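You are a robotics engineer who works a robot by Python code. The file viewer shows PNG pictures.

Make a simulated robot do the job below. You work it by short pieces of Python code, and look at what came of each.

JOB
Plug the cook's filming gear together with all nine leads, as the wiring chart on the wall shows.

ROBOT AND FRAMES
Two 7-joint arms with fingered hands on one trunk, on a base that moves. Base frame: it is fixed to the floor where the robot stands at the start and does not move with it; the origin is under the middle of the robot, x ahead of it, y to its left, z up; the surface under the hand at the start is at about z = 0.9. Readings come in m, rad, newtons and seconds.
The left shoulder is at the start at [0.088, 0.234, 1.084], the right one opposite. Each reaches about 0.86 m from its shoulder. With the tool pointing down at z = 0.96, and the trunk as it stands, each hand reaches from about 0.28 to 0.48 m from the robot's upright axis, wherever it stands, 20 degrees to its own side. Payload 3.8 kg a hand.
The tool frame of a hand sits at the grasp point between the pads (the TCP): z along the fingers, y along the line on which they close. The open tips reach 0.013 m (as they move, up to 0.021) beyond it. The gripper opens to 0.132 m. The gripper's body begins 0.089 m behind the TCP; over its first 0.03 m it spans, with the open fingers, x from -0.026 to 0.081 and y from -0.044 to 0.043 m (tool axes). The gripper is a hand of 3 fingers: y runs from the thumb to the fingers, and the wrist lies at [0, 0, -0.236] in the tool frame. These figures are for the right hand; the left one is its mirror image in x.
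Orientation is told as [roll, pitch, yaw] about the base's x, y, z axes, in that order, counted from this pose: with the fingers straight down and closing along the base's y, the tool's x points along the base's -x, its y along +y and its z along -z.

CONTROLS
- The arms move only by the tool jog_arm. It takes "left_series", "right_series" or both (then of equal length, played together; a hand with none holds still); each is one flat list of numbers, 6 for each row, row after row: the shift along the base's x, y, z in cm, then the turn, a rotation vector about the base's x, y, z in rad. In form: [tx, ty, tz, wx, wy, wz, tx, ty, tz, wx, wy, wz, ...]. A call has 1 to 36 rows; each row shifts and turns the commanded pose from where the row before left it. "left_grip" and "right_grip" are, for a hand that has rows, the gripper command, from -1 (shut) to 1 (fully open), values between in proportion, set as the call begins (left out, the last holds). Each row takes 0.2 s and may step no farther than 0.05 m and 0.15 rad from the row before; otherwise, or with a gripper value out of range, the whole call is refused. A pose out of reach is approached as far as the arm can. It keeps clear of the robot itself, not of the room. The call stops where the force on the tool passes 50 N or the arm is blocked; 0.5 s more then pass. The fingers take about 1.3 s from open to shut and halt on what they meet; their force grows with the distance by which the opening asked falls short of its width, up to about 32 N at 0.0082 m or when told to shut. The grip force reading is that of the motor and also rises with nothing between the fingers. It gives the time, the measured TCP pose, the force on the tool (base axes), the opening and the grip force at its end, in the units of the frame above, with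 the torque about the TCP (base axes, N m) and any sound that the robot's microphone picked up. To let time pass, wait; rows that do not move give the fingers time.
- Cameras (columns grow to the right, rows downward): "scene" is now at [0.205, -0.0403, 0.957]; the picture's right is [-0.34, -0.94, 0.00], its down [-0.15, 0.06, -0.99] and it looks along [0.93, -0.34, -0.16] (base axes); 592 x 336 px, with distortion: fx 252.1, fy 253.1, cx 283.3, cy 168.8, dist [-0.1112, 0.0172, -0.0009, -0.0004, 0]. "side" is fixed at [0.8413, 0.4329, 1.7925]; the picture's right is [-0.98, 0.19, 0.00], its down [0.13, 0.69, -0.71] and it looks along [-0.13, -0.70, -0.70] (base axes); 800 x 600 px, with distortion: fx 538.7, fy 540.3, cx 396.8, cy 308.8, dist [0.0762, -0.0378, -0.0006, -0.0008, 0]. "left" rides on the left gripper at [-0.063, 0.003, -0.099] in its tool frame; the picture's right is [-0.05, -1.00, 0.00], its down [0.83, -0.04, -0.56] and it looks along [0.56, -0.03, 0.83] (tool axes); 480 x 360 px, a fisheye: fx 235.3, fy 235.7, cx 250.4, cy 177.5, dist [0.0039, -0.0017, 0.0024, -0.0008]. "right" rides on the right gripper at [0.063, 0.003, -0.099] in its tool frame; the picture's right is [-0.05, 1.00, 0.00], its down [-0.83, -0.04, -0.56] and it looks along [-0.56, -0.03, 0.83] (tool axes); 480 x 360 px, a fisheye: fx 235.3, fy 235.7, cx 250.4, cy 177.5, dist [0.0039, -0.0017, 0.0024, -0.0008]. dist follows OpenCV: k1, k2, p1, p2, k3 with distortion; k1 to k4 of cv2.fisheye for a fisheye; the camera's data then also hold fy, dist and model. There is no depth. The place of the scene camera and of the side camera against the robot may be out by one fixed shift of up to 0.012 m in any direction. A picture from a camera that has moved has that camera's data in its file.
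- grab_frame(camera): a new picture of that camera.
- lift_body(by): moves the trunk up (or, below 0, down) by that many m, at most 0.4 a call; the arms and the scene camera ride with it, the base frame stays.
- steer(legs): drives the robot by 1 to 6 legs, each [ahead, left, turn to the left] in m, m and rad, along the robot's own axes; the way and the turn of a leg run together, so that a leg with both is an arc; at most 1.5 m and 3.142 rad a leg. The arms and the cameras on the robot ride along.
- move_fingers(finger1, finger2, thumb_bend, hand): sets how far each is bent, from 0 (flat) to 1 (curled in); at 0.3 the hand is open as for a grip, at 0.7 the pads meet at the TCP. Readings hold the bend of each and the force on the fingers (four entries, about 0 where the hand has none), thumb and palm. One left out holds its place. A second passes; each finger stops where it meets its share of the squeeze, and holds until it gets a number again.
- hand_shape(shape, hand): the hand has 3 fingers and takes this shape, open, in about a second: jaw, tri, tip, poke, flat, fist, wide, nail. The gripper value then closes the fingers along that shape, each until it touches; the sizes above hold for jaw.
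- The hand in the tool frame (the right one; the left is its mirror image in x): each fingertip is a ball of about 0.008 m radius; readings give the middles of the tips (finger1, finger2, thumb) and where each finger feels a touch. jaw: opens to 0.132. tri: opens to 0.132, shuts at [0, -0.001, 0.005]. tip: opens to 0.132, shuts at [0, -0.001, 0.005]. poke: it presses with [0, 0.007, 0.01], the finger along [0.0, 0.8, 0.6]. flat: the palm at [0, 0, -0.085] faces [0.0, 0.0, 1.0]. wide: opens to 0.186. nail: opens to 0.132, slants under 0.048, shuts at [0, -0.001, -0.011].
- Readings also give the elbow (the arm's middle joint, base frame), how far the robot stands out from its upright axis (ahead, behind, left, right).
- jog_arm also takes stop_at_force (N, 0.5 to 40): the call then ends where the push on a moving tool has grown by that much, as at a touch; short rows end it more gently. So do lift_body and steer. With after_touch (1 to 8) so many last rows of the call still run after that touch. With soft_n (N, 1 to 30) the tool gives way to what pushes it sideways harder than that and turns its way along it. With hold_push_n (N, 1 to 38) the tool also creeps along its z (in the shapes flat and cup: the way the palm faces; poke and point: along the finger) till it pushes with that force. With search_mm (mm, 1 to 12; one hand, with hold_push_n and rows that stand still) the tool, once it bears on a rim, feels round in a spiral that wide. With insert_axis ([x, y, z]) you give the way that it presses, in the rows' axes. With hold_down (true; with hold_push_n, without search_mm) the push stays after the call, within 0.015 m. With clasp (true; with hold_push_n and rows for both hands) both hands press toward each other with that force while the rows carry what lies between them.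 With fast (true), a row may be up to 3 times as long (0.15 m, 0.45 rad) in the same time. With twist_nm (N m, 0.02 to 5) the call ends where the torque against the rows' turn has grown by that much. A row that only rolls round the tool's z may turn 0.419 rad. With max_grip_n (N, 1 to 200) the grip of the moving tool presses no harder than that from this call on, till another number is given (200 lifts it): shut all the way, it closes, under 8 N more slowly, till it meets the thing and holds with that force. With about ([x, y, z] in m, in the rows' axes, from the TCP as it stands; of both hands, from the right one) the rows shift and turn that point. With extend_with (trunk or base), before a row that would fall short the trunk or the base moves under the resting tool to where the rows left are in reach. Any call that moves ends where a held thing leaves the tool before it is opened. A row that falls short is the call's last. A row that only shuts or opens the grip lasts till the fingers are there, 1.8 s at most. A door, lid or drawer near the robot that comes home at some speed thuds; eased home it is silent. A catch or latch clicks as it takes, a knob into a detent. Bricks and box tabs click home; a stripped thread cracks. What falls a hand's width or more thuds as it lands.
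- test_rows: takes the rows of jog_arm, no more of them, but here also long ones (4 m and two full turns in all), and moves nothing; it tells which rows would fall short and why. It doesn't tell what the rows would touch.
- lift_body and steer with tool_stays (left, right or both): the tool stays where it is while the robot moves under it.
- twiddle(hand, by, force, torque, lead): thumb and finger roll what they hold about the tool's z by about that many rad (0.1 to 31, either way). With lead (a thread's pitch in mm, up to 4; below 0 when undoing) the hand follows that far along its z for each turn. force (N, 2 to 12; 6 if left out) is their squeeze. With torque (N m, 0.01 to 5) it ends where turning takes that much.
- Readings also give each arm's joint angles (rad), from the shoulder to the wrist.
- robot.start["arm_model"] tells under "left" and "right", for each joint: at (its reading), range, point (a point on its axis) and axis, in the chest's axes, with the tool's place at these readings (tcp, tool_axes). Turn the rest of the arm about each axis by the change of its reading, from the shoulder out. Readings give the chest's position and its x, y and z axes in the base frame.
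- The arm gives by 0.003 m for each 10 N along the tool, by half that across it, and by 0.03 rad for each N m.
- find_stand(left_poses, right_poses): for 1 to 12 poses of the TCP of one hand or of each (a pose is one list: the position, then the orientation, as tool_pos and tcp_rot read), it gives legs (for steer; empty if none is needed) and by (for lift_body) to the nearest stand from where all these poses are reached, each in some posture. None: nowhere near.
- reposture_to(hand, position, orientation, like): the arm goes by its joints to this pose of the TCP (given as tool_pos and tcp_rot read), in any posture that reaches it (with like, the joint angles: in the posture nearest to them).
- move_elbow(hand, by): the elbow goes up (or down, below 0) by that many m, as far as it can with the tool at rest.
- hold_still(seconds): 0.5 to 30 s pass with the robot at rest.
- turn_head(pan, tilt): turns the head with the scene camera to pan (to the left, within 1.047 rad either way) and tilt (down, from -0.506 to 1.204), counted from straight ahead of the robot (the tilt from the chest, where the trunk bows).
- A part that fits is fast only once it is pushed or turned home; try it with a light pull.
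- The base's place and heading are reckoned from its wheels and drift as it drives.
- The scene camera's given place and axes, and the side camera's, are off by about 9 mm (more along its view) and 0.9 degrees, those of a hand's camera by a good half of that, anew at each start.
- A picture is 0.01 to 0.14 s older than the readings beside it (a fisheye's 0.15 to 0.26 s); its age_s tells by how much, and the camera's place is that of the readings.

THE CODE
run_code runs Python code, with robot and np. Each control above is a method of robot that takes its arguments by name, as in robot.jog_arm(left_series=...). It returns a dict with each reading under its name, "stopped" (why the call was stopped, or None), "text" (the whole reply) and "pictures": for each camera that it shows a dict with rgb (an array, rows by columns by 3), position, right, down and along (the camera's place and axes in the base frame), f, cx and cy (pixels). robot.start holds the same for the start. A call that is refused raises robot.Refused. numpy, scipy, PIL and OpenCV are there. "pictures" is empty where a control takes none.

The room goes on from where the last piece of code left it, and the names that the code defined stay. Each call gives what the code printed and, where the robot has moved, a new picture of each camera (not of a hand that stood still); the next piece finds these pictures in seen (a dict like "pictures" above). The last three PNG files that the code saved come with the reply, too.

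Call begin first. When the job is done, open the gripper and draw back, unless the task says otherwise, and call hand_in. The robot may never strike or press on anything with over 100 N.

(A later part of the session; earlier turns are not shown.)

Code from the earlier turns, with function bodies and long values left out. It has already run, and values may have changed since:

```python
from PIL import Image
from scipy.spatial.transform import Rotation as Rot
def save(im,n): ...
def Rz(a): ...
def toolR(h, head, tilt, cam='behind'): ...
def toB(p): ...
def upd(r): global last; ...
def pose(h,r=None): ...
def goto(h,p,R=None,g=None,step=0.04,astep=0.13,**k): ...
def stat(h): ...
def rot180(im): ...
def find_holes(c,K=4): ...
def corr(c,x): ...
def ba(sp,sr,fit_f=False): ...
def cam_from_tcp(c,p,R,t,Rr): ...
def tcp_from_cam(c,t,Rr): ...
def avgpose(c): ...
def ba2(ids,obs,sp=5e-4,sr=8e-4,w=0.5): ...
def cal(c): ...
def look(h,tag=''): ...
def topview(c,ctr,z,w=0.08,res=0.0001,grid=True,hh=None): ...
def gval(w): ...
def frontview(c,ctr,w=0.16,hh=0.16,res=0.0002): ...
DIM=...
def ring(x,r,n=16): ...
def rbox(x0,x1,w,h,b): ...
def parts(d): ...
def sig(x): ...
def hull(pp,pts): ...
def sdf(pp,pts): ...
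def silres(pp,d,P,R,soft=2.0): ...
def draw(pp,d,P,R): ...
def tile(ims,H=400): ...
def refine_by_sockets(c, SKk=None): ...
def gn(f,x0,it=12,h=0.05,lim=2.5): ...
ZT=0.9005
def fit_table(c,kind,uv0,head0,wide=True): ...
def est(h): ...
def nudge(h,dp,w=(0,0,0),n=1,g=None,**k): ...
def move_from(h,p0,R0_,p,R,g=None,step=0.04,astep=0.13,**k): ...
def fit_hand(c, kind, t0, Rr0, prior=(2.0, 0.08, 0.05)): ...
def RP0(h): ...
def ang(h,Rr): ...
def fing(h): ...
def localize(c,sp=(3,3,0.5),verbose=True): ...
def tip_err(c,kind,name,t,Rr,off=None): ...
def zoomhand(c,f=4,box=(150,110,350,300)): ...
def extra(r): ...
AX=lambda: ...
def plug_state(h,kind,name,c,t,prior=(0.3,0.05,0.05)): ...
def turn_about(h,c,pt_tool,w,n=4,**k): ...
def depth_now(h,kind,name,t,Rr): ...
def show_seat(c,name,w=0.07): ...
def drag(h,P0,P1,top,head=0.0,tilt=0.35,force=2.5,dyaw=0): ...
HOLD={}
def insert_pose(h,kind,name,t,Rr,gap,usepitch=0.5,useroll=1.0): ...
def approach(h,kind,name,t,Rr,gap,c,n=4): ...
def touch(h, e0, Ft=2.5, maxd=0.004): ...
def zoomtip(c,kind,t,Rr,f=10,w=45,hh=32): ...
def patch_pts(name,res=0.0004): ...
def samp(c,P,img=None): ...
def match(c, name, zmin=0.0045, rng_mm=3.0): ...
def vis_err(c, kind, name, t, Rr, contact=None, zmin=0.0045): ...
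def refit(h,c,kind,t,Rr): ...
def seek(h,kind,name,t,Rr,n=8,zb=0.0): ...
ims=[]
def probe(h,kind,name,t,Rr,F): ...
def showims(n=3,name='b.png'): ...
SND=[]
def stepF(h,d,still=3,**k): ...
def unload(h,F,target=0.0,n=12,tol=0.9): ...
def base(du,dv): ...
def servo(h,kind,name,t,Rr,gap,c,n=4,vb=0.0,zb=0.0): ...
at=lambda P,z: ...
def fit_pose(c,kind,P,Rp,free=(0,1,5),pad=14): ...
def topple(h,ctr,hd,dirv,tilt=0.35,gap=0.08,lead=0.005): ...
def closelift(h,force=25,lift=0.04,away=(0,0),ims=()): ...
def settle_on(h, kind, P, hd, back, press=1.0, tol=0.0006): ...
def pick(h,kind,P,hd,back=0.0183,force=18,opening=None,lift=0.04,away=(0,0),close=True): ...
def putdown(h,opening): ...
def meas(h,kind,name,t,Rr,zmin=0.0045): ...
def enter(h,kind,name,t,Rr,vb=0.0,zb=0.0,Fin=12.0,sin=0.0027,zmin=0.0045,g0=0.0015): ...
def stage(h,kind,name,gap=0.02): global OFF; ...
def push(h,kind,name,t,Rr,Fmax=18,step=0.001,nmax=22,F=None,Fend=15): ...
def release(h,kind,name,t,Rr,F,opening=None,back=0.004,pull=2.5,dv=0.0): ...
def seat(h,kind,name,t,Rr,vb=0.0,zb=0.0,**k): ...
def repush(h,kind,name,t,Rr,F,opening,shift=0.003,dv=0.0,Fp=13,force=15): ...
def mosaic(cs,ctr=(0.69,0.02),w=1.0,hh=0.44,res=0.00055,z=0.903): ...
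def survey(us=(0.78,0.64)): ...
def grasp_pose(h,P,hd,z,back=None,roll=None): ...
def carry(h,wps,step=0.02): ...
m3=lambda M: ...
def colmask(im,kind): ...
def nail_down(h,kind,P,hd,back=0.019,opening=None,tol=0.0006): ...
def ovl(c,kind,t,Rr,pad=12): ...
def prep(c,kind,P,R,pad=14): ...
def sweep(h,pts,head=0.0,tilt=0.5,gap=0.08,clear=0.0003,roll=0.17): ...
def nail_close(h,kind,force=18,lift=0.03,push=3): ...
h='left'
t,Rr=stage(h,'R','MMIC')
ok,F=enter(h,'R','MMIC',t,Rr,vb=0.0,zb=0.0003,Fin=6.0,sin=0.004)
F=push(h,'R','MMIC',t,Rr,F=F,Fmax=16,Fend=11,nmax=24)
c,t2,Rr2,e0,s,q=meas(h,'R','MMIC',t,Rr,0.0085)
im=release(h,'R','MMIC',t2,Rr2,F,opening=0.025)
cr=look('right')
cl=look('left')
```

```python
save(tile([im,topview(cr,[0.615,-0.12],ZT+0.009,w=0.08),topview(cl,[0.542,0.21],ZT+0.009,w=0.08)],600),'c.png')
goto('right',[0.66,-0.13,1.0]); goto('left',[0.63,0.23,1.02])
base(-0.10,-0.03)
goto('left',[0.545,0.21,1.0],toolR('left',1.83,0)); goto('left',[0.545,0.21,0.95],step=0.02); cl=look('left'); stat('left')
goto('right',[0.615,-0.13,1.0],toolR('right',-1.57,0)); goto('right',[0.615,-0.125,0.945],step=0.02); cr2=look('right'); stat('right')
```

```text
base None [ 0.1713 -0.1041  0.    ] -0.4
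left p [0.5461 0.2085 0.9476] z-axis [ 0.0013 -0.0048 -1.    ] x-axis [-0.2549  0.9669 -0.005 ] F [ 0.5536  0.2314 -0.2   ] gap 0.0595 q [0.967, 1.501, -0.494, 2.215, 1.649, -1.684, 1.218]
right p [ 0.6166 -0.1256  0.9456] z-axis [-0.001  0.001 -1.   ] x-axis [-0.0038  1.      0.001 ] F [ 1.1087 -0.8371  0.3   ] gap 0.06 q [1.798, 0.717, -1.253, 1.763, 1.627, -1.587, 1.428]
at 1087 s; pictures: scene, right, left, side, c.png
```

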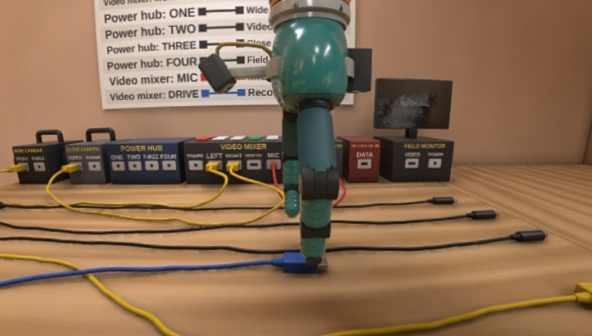

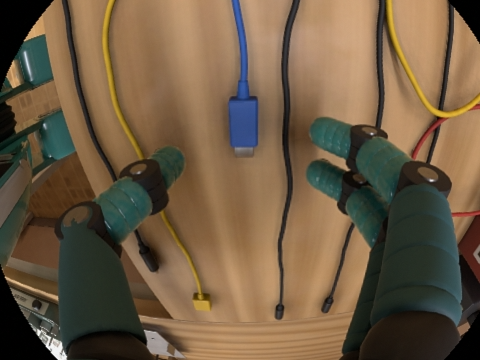

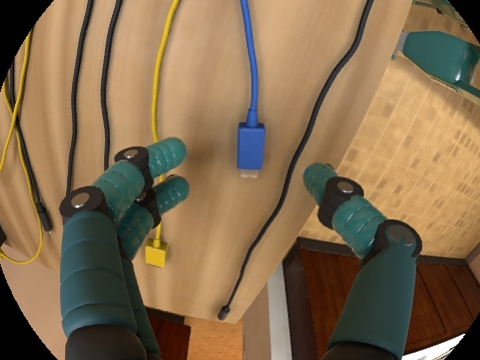

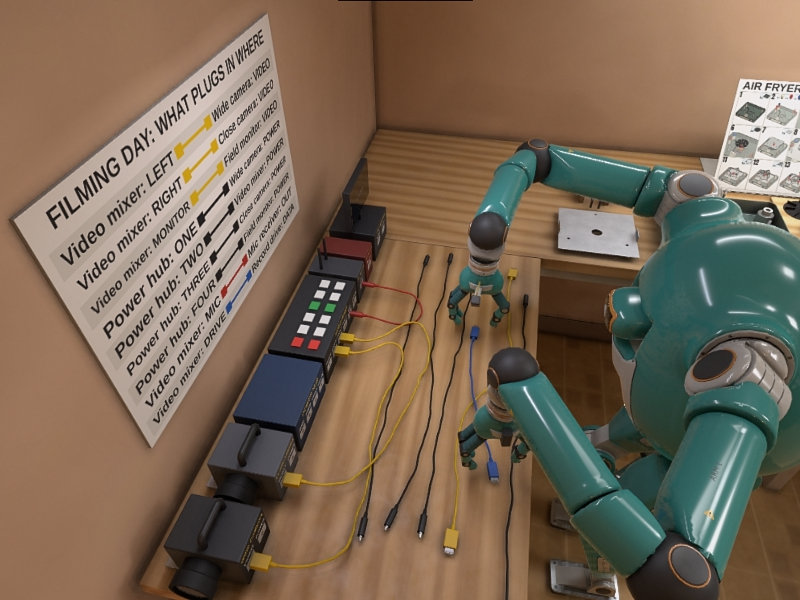

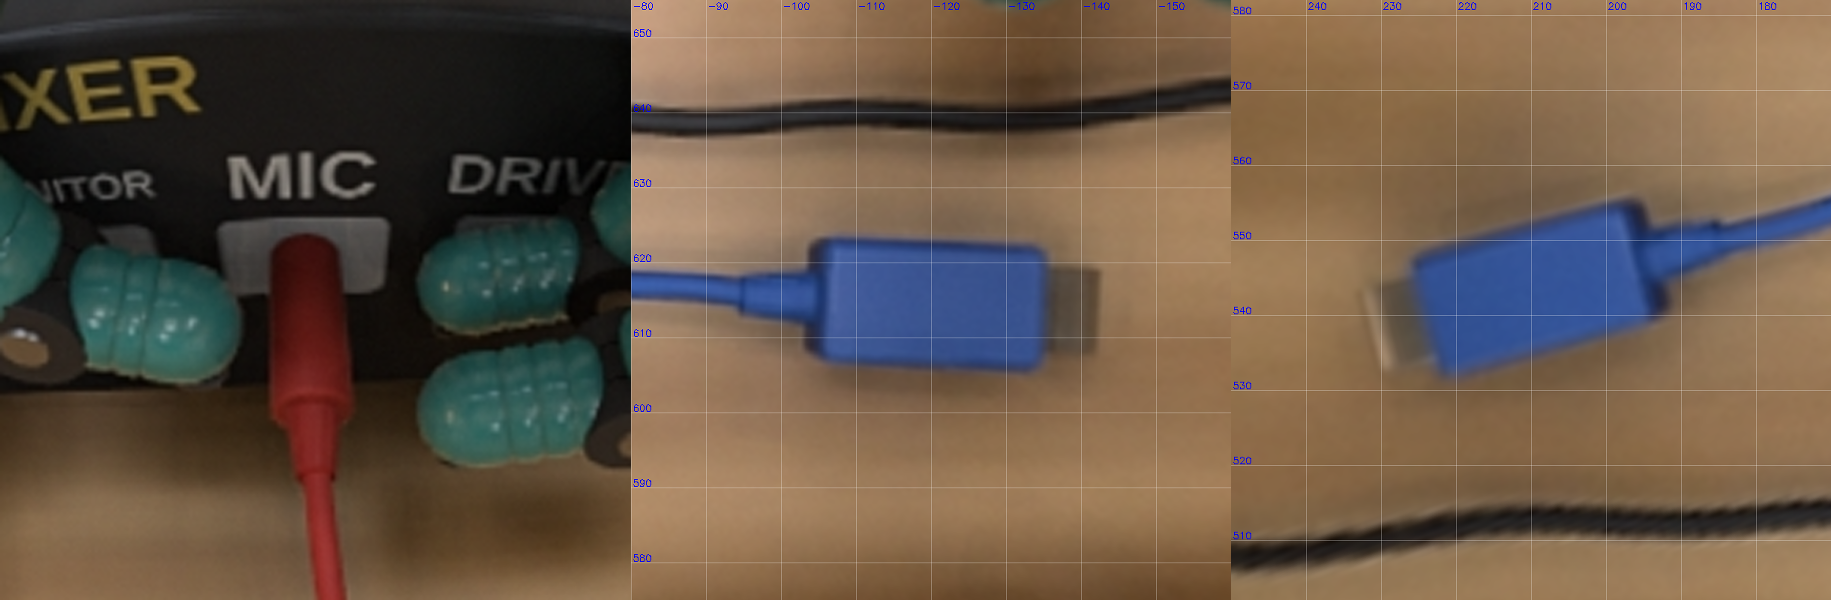

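```python
goto('right',[0.615,-0.06,0.945],step=0.02); cr3=look('right')
goto('right',[0.615,-0.20,0.96],step=0.02); cr4=look('right')
d=DIM['B']; d.update(tl=0.009,rr=0.003,rr2=0.0026)
Ps=[]
for cc in (cr2,cr3,cr4): 
    P_,h_,im_=fit_table(cc,'B',[0.614,-0.135],-1.6); print(P_,h_); Ps.append(im_)
P0_,h0_,_=fit_table(cr2,'B',[0.614,-0.135],-1.6)
pps=[prep(cc,'B',P0_,Rz(h0_),14) for cc in (cr2,cr3,cr4)]
def f(x):
    dd=dict(d); dd.update(L=0.03+x[0]*1e-3,W=0.017+x[1]*1e-3,H=0.009+x[2]*1e-3); f.d=dd; out=[]; f.P=[]
    for k,pp in enumerate(pps):
        P=np.r_[P0_[:2]+x[4+2*k:6+2*k]*1e-3,ZT+dd['H']/2]; f.P.append(P); out.append(silres(pp,dd,P,Rz(h0_+x[3]*0.05),2))
    return np.concatenate(out)
x,cost=gn(f,np.zeros(10),25); print(x, f.d)
save(tile([draw(pp,f.d,P,Rz(h0_+x[3]*0.05)) for pp,P in zip(pps,f.P)]+[m3(pps[0]['M'])],600),'a.png')
```

```text
[ 0.6133 -0.1355  0.905 ] -1.616757844557854
[ 0.6136 -0.1364  0.905 ] -1.617754768657981
[ 0.6132 -0.1336  0.905 ] -1.5951813462507718
[-0.9356 -0.1495  2.6872 -0.0002  0.129   1.1798  0.364   1.2008 -0.1099  1.8595] {'L': np.float64(0.029064391271245316), 'W': np.float64(0.01685045681851095), 'H': np.float64(0.011687204229922176), 'round': False, 'tl': 0.009, 'tw': 0.012, 'th': 0.0045, 'rr': 0.003, 'rr2': 0.0026}
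at 1091 s; pictures: scene, right, side, a.png
```

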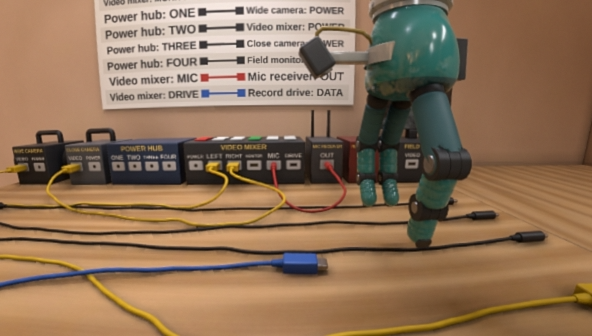

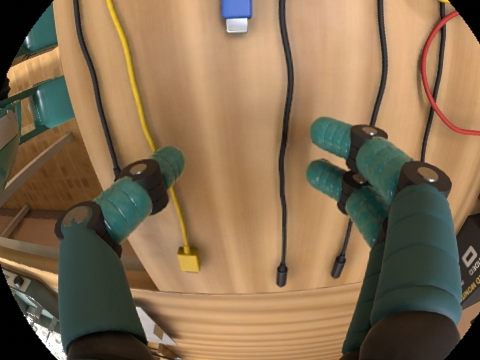

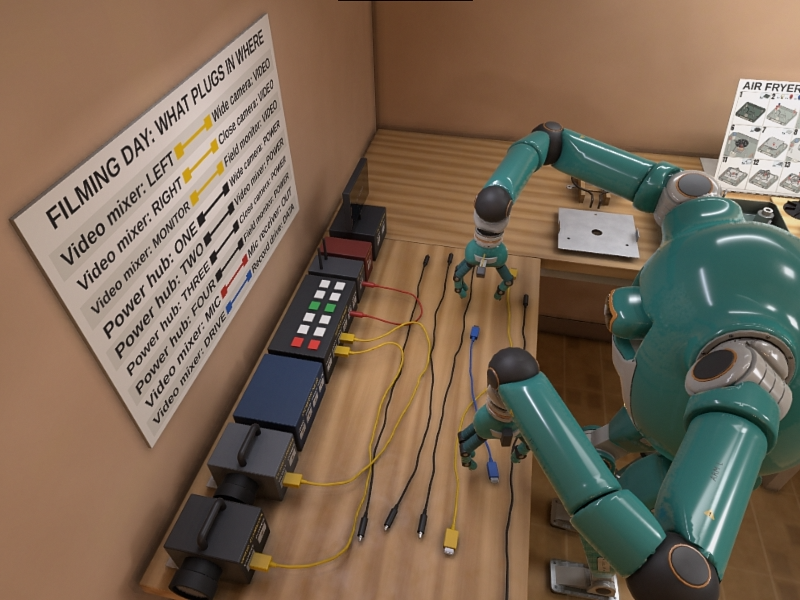

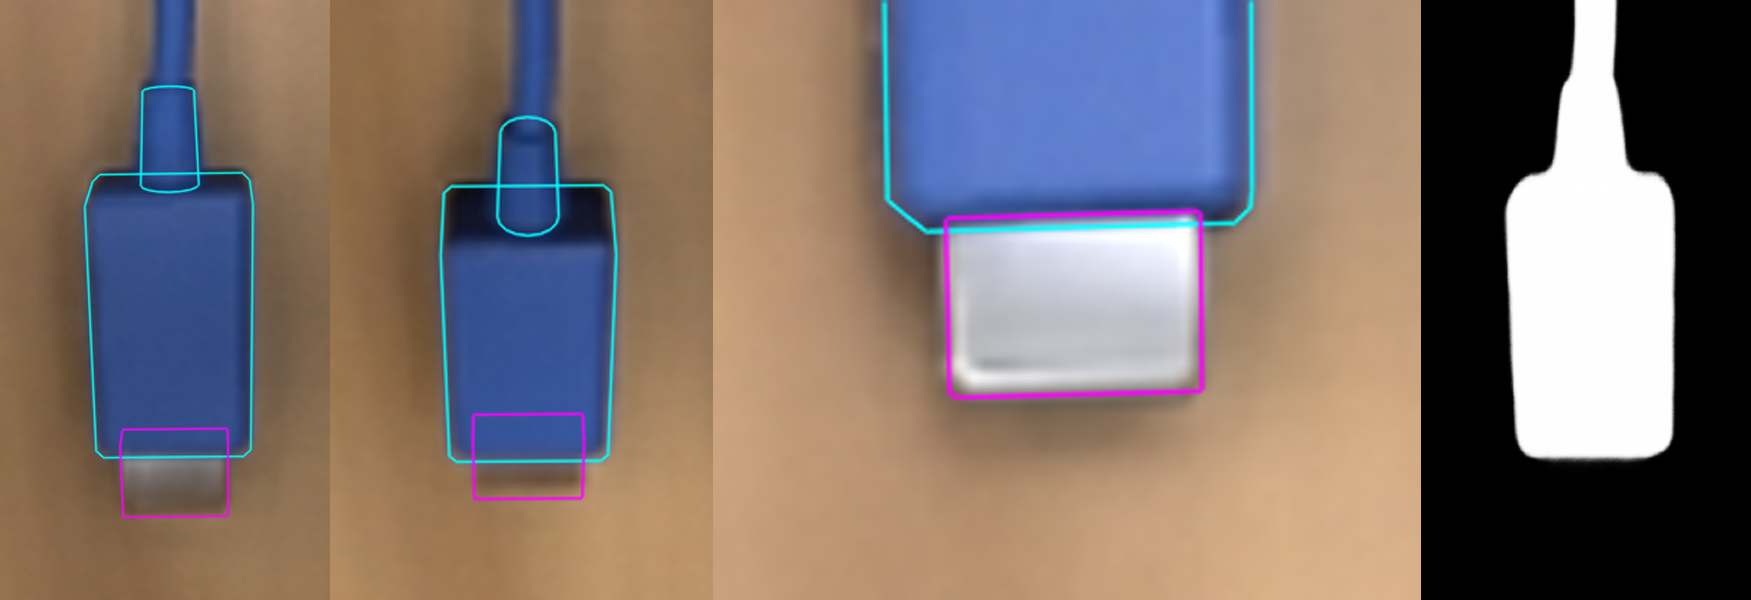

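```python
DIM['B'].update(L=0.0297,W=0.0168,H=0.011,tl=0.0088,rr=0.0035,rr2=0.003); ROLL=0
P,hd,_=fit_table(cr2,'B',[0.614,-0.135],-1.6); print(P,hd)
print(pick('right','B',P,hd,back=0.018,force=17,opening=0.0212,lift=0.012)); save(np.array(Image.open('a.png')),'b.png')
```

```text
[ 0.6134 -0.1348  0.906 ] -1.6174920168776732
err [ 0.9 -0.1] z 0.9186 Fz 0.4
err [0.8 0.5] z 0.9142 Fz 1.7
t0 [-17.5065   0.9464   8.2116]
right gap 0.0115 gf 16.9 ff [3.9, 1.6, 0.1, 0.1, 4.1, 0.0] tips [[0.0121, 0.0141, 0.0069], [-0.0123, 0.0153, 0.0064], [0.0007, -0.0161, 0.0041]] F [-0.0839 -0.577   2.1   ] M [ 0.0931 -0.0153  0.01  ]
right gap 0.0136 gf 17.0 ff [7.3, 7.8, 0.0, 0.0, 15.2, 0.0] tips [[0.0118, 0.0134, 0.0055], [-0.0117, 0.013, 0.0055], [-0.0006, -0.0147, 0.0026]] F [-0.1543  0.369  -0.3   ] M [-0.0131  0.0054  0.    ]
inhand [-17.8375   0.1186   8.0167] [-0.0093 -0.0069  0.0049]
True
at 1101 s; pictures: scene, right, side, a.png, b.png
```

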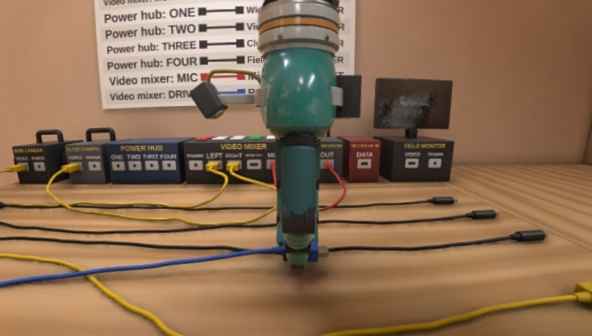

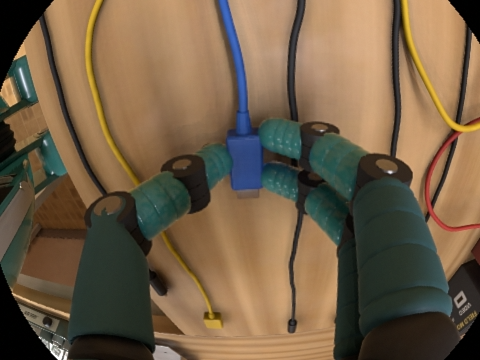

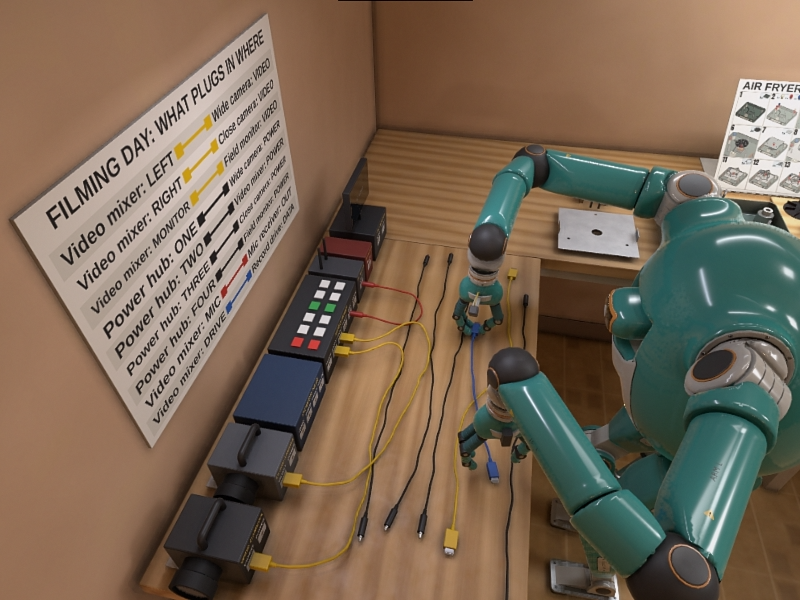

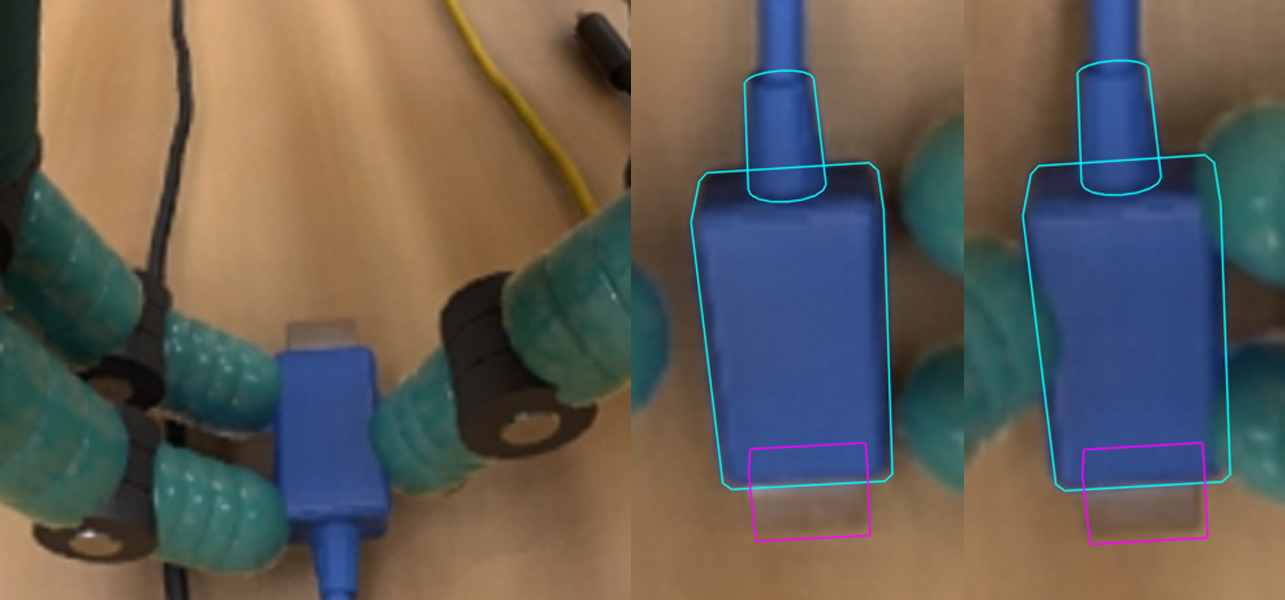

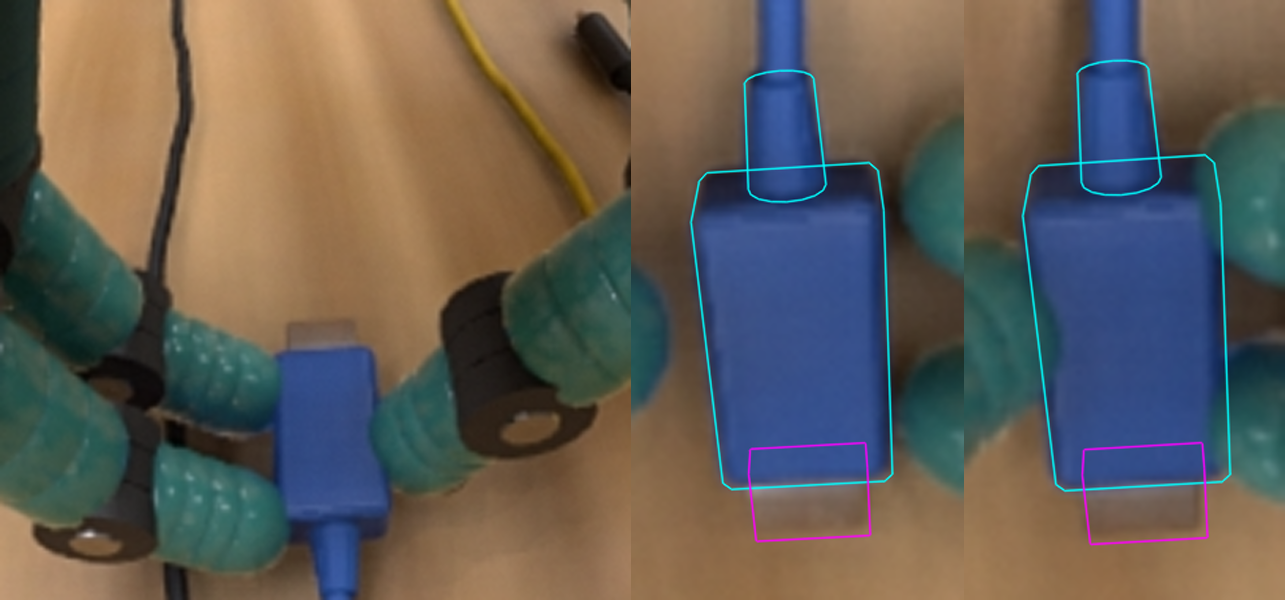

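```python
cl=look('left'); P,hd,_=fit_table(cl,'B',[0.539,0.2245],1.83); print(P,hd)
ROLL=0.02
print(pick('left','B',P,hd,back=0.018,force=17,opening=0.023,lift=0.015)); ROLL=0
```

```text
[0.5383 0.2239 0.906 ] 1.8736541591705147
err [ 1.1 -1. ] z 0.9166 Fz 0.3
err [-0.3  1.5] z 0.9150 Fz 1.5
err [0.7 0.3] z 0.9144 Fz 1.5
t0 [18.0931  0.4773  8.4333]
left gap 0.0139 gf 17.3 ff [7.6, 7.4, 0.0, 0.0, 14.9, 0.0] tips [[-0.012, 0.0133, 0.0046], [0.0121, 0.0127, 0.0045], [-0.0005, -0.0148, 0.003]] F [ 0.0453  0.6693 -0.2   ] M [-0.0092 -0.0039  0.03  ]
left gap 0.0138 gf 17.4 ff [7.7, 7.7, 0.0, 0.1, 15.3, 0.0] tips [[-0.012, 0.0133, 0.0046], [0.0121, 0.0127, 0.0045], [-0.0005, -0.0148, 0.003]] F [-0.0923 -0.0386 -0.3   ] M [-0.03  0.02 -0.01]
inhand [18.3994 -0.1603  8.2463] [ 0.0056 -0.0073 -0.0209]
True
at 1112 s; pictures: scene, left, side, a.png
```

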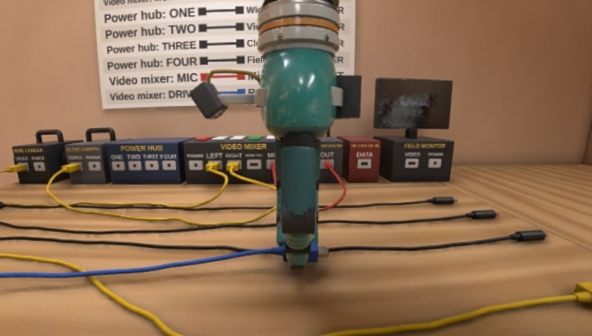

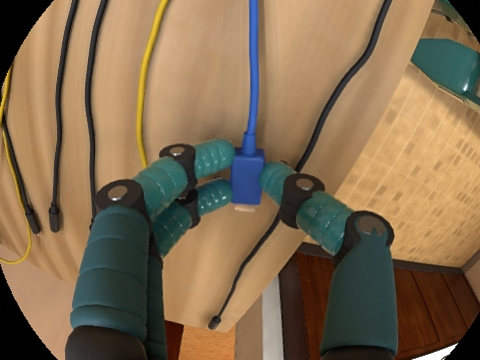

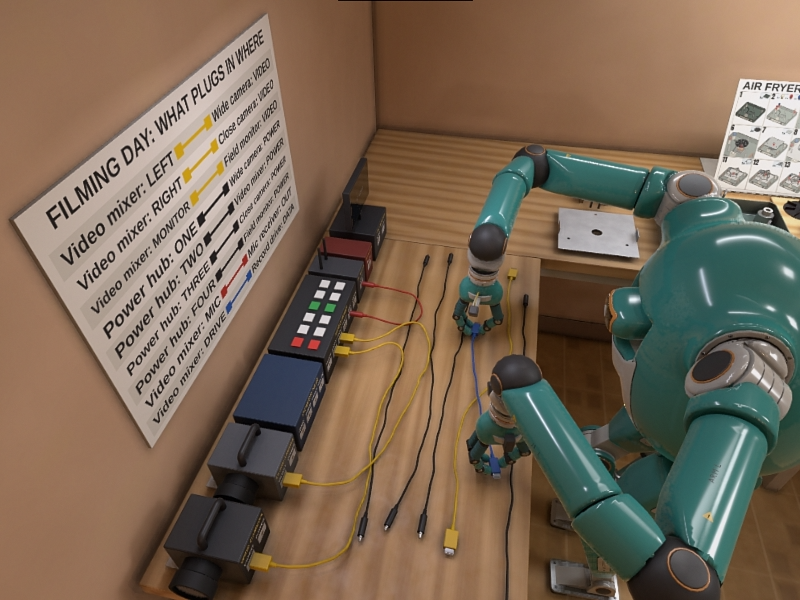

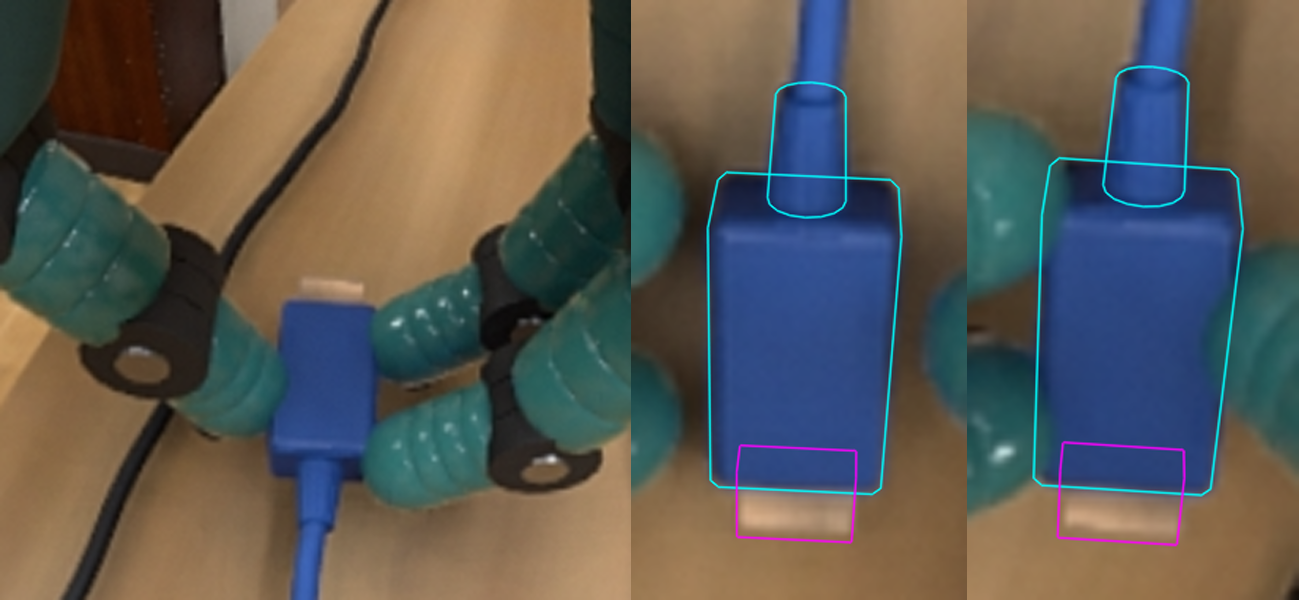

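```python
def goto2(L,Rt,n):
    out={}
    for hh,(u,v,z,hd) in (('left',L),('right',Rt)):
        p0,R0_=pose(hh); R1=Rz(hd)@toolR(hh,0,0); dp=toB(np.array([u,v,z])-p0)*100/n; w=toB(Rot.from_matrix(R1@R0_.T).as_rotvec())/n
        assert np.linalg.norm(dp)<4.9 and np.linalg.norm(w)<0.149,(dp,w)
        out[hh+'_series']=[float(x) for x in np.r_[dp,w]]*n
    r=upd(robot.jog_arm(**out)); print(r['stopped'],[l for l in extra(r) if 'joints allow' not in l]); stat('left'); stat('right'); return r
goto2((0.60,0.14,0.98,1.05),(0.62,-0.125,0.98,-1.05),8)
goto2((0.66,0.02,0.99,0),(0.66,-0.19,0.99,0),10)
base(0.10,0)
goto2((0.80,-0.06,0.99,0),(0.81,-0.264,0.97,0),6)
fing('left'); fing('right')
```

```text
None []
left p [0.6016 0.1376 0.9811] z-axis [-0.0052  0.003  -1.    ] x-axis [0.4997 0.8662 0.    ] F [ 0.0453  0.6693 -0.1   ] gap 0.0137 q [1.4, 1.267, -0.803, 2.03, 1.66, -1.777, 0.562]
right p [ 0.6193 -0.1235  0.9789] z-axis [-0.0005  0.0009 -1.    ] x-axis [-0.4958  0.8684  0.001 ] F [0.1611 0.3925 0.1   ] gap 0.0129 q [1.848, 0.723, -1.223, 1.738, 1.682, -1.628, 0.899]
None []
left p [0.6596 0.0209 0.9891] z-axis [ 0.001 -0.002 -1.   ] x-axis [1.     0.0064 0.001 ] F [-1.2077  0.037   0.5   ] gap 0.0136 q [1.665, 0.918, -1.018, 1.73, 1.611, -1.766, -0.391]
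right p [ 0.6594 -0.1925  0.9886] z-axis [-0.006  0.003 -1.   ] x-axis [-1.    -0.004  0.006] F [-0.8538 -0.0318  0.    ] gap 0.0129 q [1.777, 0.857, -1.148, 1.679, 1.665, -1.691, -0.36]
base None [ 0.2727 -0.1076  0.    ] -0.393
None []
left p [ 0.8002 -0.0599  0.9918] z-axis [-0.002 -0.002 -1.   ] x-axis [ 1.      0.0024 -0.002 ] F [ 0.3758  0.9158 -0.4   ] gap 0.0136 q [1.773, 0.642, -1.065, 1.396, 1.546, -1.77, -0.443]
right p [ 0.8128 -0.263   0.9711] z-axis [ 0.001  0.005 -1.   ] x-axis [-1.    -0.003 -0.001] F [ 0.1459  0.1694 -1.1   ] gap 0.0129 q [1.707, 0.944, -1.147, 1.522, 1.611, -1.667, -0.621]
left gap 0.0136 gf 16.8 ff [8.0, 7.4, 0.1, 0.0, 15.5, 0.0] tips [[-0.012, 0.0133, 0.0046], [0.0121, 0.0127, 0.0045], [0.0, -0.0149, 0.0035]] F [ 0.3758  0.9158 -0.4   ] M [-0.0215 -0.0523  0.01  ]
right gap 0.0129 gf 17.5 ff [7.9, 7.6, 0.1, 0.1, 15.4, 0.0] tips [[0.0118, 0.0134, 0.0055], [-0.0117, 0.013, 0.0055], [0.0003, -0.0154, 0.0047]] F [ 0.1459  0.1694 -1.1   ] M [-0.0208  0.0238 -0.02  ]
at 1120 s; pictures: scene, right, left, side
```

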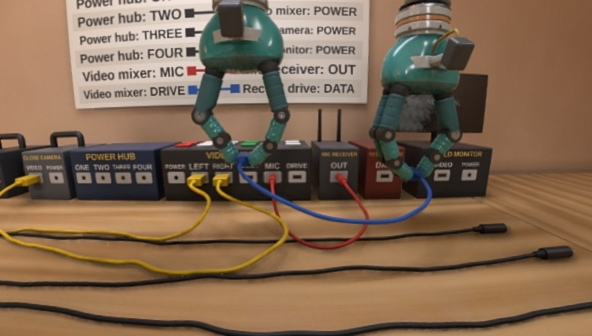

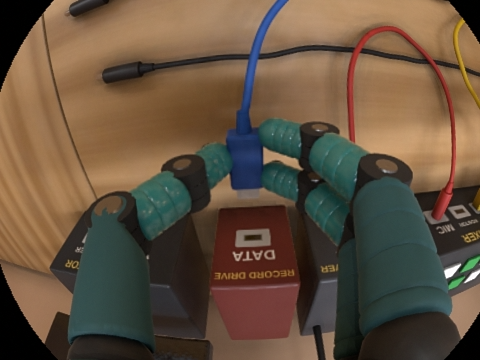

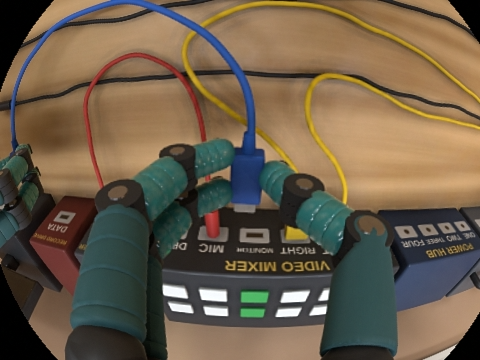

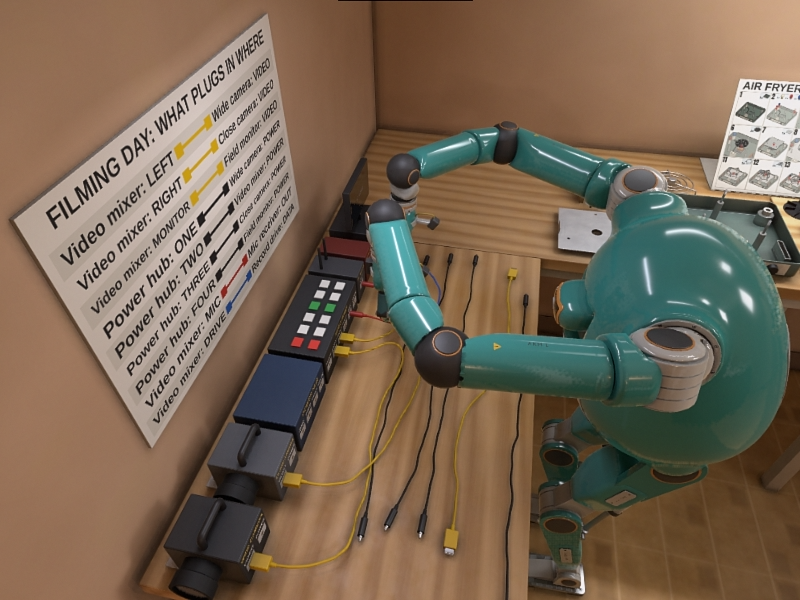

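```python
h='right'; H=HOLD[h]
c=look(h); off=localize(c); OFF=np.r_[off[:2],0]
t,Rr,_=fit_hand(c,'B',H['t'],H['Rr'],prior=(0.2,0.03,0.05)); print(t*1000,ang(h,Rr)); H['t']=t; H['Rr']=Rr
t,Rr=stage(h,'B','DATA')
ims.clear(); SND.clear(); ok,F=enter(h,'B','DATA',t,Rr,vb=0.0001,zb=0.0,Fin=11.0); print(ok); ims[:]=ims[-8:]; showims(4)
```

```text
seen ['MM', 'DATA'] off [-1.2167  0.4703 -0.6794] rot [ 0.0514  0.2311 -1.9192] res 0.0459624191728949
[-17.6107   0.188    8.3234] [0.0182 0.0056 0.0104]
seen ['MD', 'DATA', 'FP'] off [-1.0149  0.3528 -0.1828] rot [ 1.3724  0.075  -0.5603] res 0.06667656909445441
inhand [-17.7688   0.0712   8.3245] [0.0182 0.0057 0.0073]
servo err [-23.01  -1.57  -2.33] q 0.98
servo err [-4.57  0.82  2.36] q 0.96
free F [-0.1 -0.2 -0.3] e [-4.7  0.3  2.3] s -2.5 q 0.96 slip [-0.  -0.3] yaw -0.00
free F [ 0.1  0.4 -0.2] e [-1.8 -0.6  0.3] s -1.5 q 0.95 slip [-0.  -0.3] yaw -0.00
free F [-0.   0.3  0. ] e [-1.5  0.3 -1.1] s -2.5 q 0.95 slip [-0.  -0.3] yaw -0.00
free F [ 0.1 -0.2  0. ] e [-1.4  0.3 -1. ] s -2.4 q 0.95 slip [-0.  -0.3] yaw -0.00
free F [-0.1  0.  -0.1] e [-0.9 -0.7 -0.6] s -1.5 q 0.95 slip [-0.  -0.3] yaw -0.00
free F [0.1 0.6 0. ] e [-1.8  0.4  1.4] s -0.6 q 0.94 slip [-0.  -0.3] yaw -0.00
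free F [ 0.2  0.1 -0.2] e [-1.9  0.4  1.4] s -0.6 q 0.94 slip [-0.  -0.3] yaw -0.00
free F [ 0.1  0.3 -0.3] e [-2.   0.4  0.3] s -1.7 q 0.95 slip [-0.  -0.3] yaw -0.00
free F [-0.1  0.3 -0.8] e [-0.4  0.1 -0.2] s -0.5 q 0.93 slip [ 0.2 -0.3] yaw -0.00
cont F [-1.7 -0.1 -1.2] e [ 0.7  0.1 -0.2] s 0.5 q 0.92 slip [ 0.3 -0.3] yaw -0.00
cont F [-2.9  0.1 -0.1] e [ 1.4  0.  -0.4] s 1.1 q 0.92 slip [ 0.3 -0.3] yaw -0.00
cont F [-3.   0.5 -0.2] e [ 1.6  0.1 -0.4] s 1.3 q 0.92 slip [ 0.4 -0.2] yaw -0.00
cont F [-4.   0.6  0.1] e [ 2.4  0.1 -0.4] s 2.1 q 0.92 slip [ 0.5 -0.3] yaw -0.00
cont F [-5.7  0.5  0.5] e [ 2.9  0.  -0.7] s 2.3 q 0.91 slip [ 0.6 -0.2] yaw 0.00
cont F [-6.8  0.2  1.1] e [ 2.8  0.2 -0.3] s 2.6 q 0.92 slip [ 0.6 -0.4] yaw -0.01
cont F [-7.6 -0.2  0.3] e [ 3.1  0.1 -0.2] s 3.0 q 0.92 slip [ 0.6 -0.6] yaw -0.01
True
at 1143 s; pictures: scene, right, side, b.png
```

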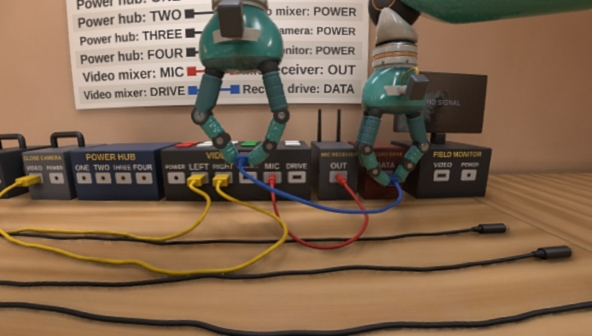

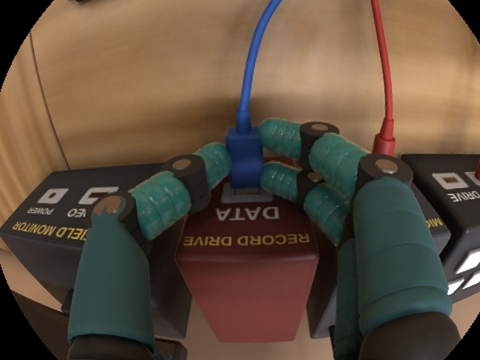

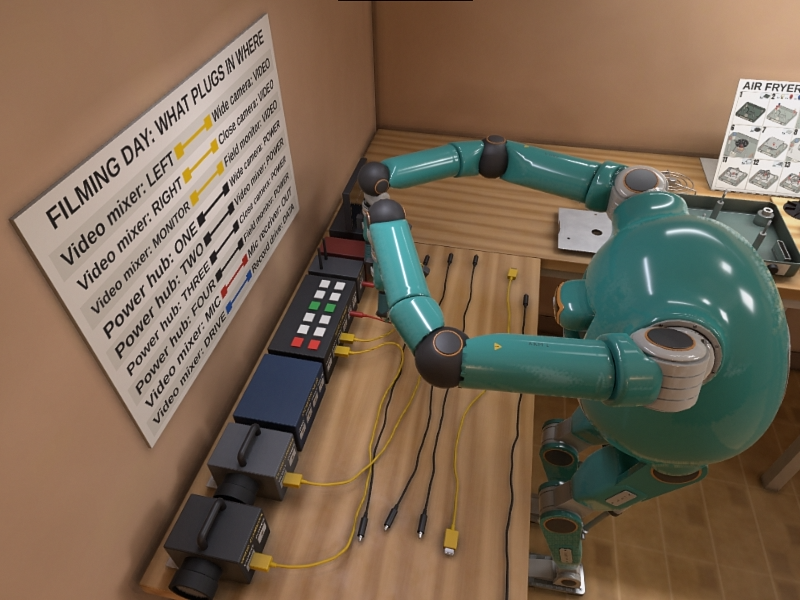

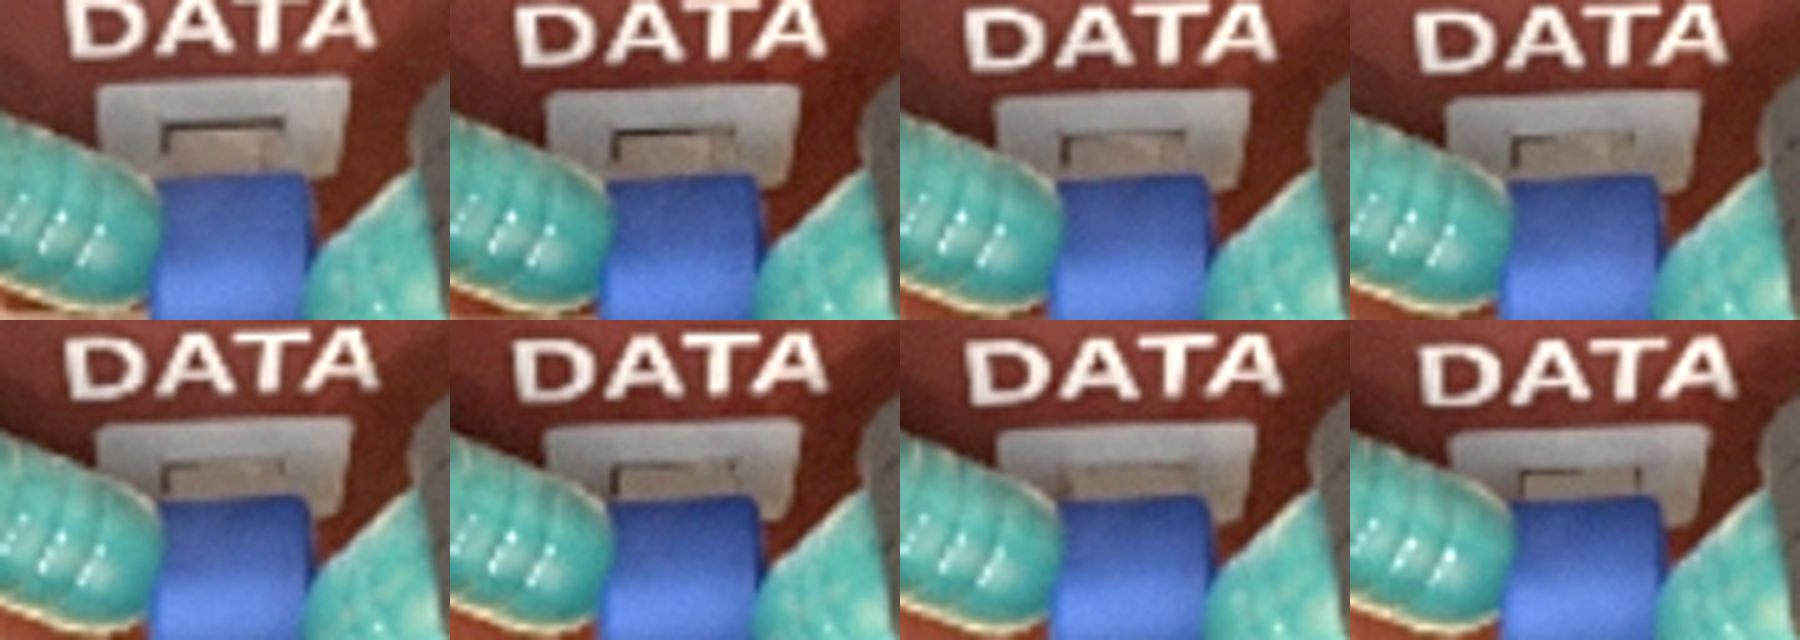

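```python
F=push(h,'B','DATA',t,Rr,F=F,Fmax=17,Fend=13,nmax=20)
c,t2,Rr2,e0,s,q=meas(h,'B','DATA',t,Rr,0.0085); print('after push e',e0*1000,'s',s*1000,q,(t2-t)*1000); save(tile([zoomhand(c),ovl(c,'B',t2,Rr2)],700),'a.png'); fing(h); fing('left')
```

```text
tip [ 4.8  1.2 -0.5] F [-9.5  0.1  1.4] M [0.02 0.04 0.01] ff [8.1, 8.4] 16.5
tip [ 6.   1.2 -0.4] F [-10.5  -0.7   1.3] M [-0.01  0.04 -0.03] ff [8.3, 7.8] 17.1
tip [ 5.9  1.8 -0.7] F [-12.5  -0.5   1.4] M [-0.    0.09 -0.04] ff [8.1, 8.3] 16.6
tip [ 6.2  1.9 -0.3] F [-13.8  -0.2   0.7] M [ 0.01  0.1  -0.04] ff [8.2, 7.9] 16.8
tip [ 8.   0.5 -0.7] F [-13.1  -1.1   1.1] M [ 0.02 -0.04  0.11] ff [8.2, 11.4] 17.3
tip [ 8.1  0.3 -0.6] F [-13.8  -0.3   0.3] M [-0.03  0.02  0.11] ff [8.3, 11.9] 16.7
tip [ 8.5  0.3 -0.5] F [-15.4   0.1  -0.3] M [-0.01 -0.08  0.15] ff [8.2, 13.2] 16.6
    ['heard: snap']
tip [ 8.4  0.3 -0.5] F [-17.7   0.1   1.5] M [ 0.02 -0.1   0.24] ff [8.2, 16.3] 17.0
after push e [ 7.9925  0.2122 -0.6983] s 7.428598561311074 0.9392615556716919 [ 0.8349 -0.6698  0.0096]
right gap 0.013 gf 17.2 ff [8.2, 16.5, 0.0, 0.1, 16.9, 0.0] tips [[0.0118, 0.0134, 0.0055], [-0.0117, 0.0131, 0.0051], [0.0003, -0.0154, 0.0047]] F [-18.2922  -0.0606   1.3   ] M [ 0.0186 -0.1223  0.26  ]
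left gap 0.0132 gf 17.0 ff [8.7, 7.7, 0.0, 0.0, 16.4, 0.0] tips [[-0.012, 0.0133, 0.0046], [0.0118, 0.0132, 0.0052], [0.0, -0.0149, 0.0035]] F [ 0.3539 -0.0688 -0.2   ] M [ 0.0169 -0.0146 -0.03  ]
at 1149 s; pictures: scene, right, side, a.png
```

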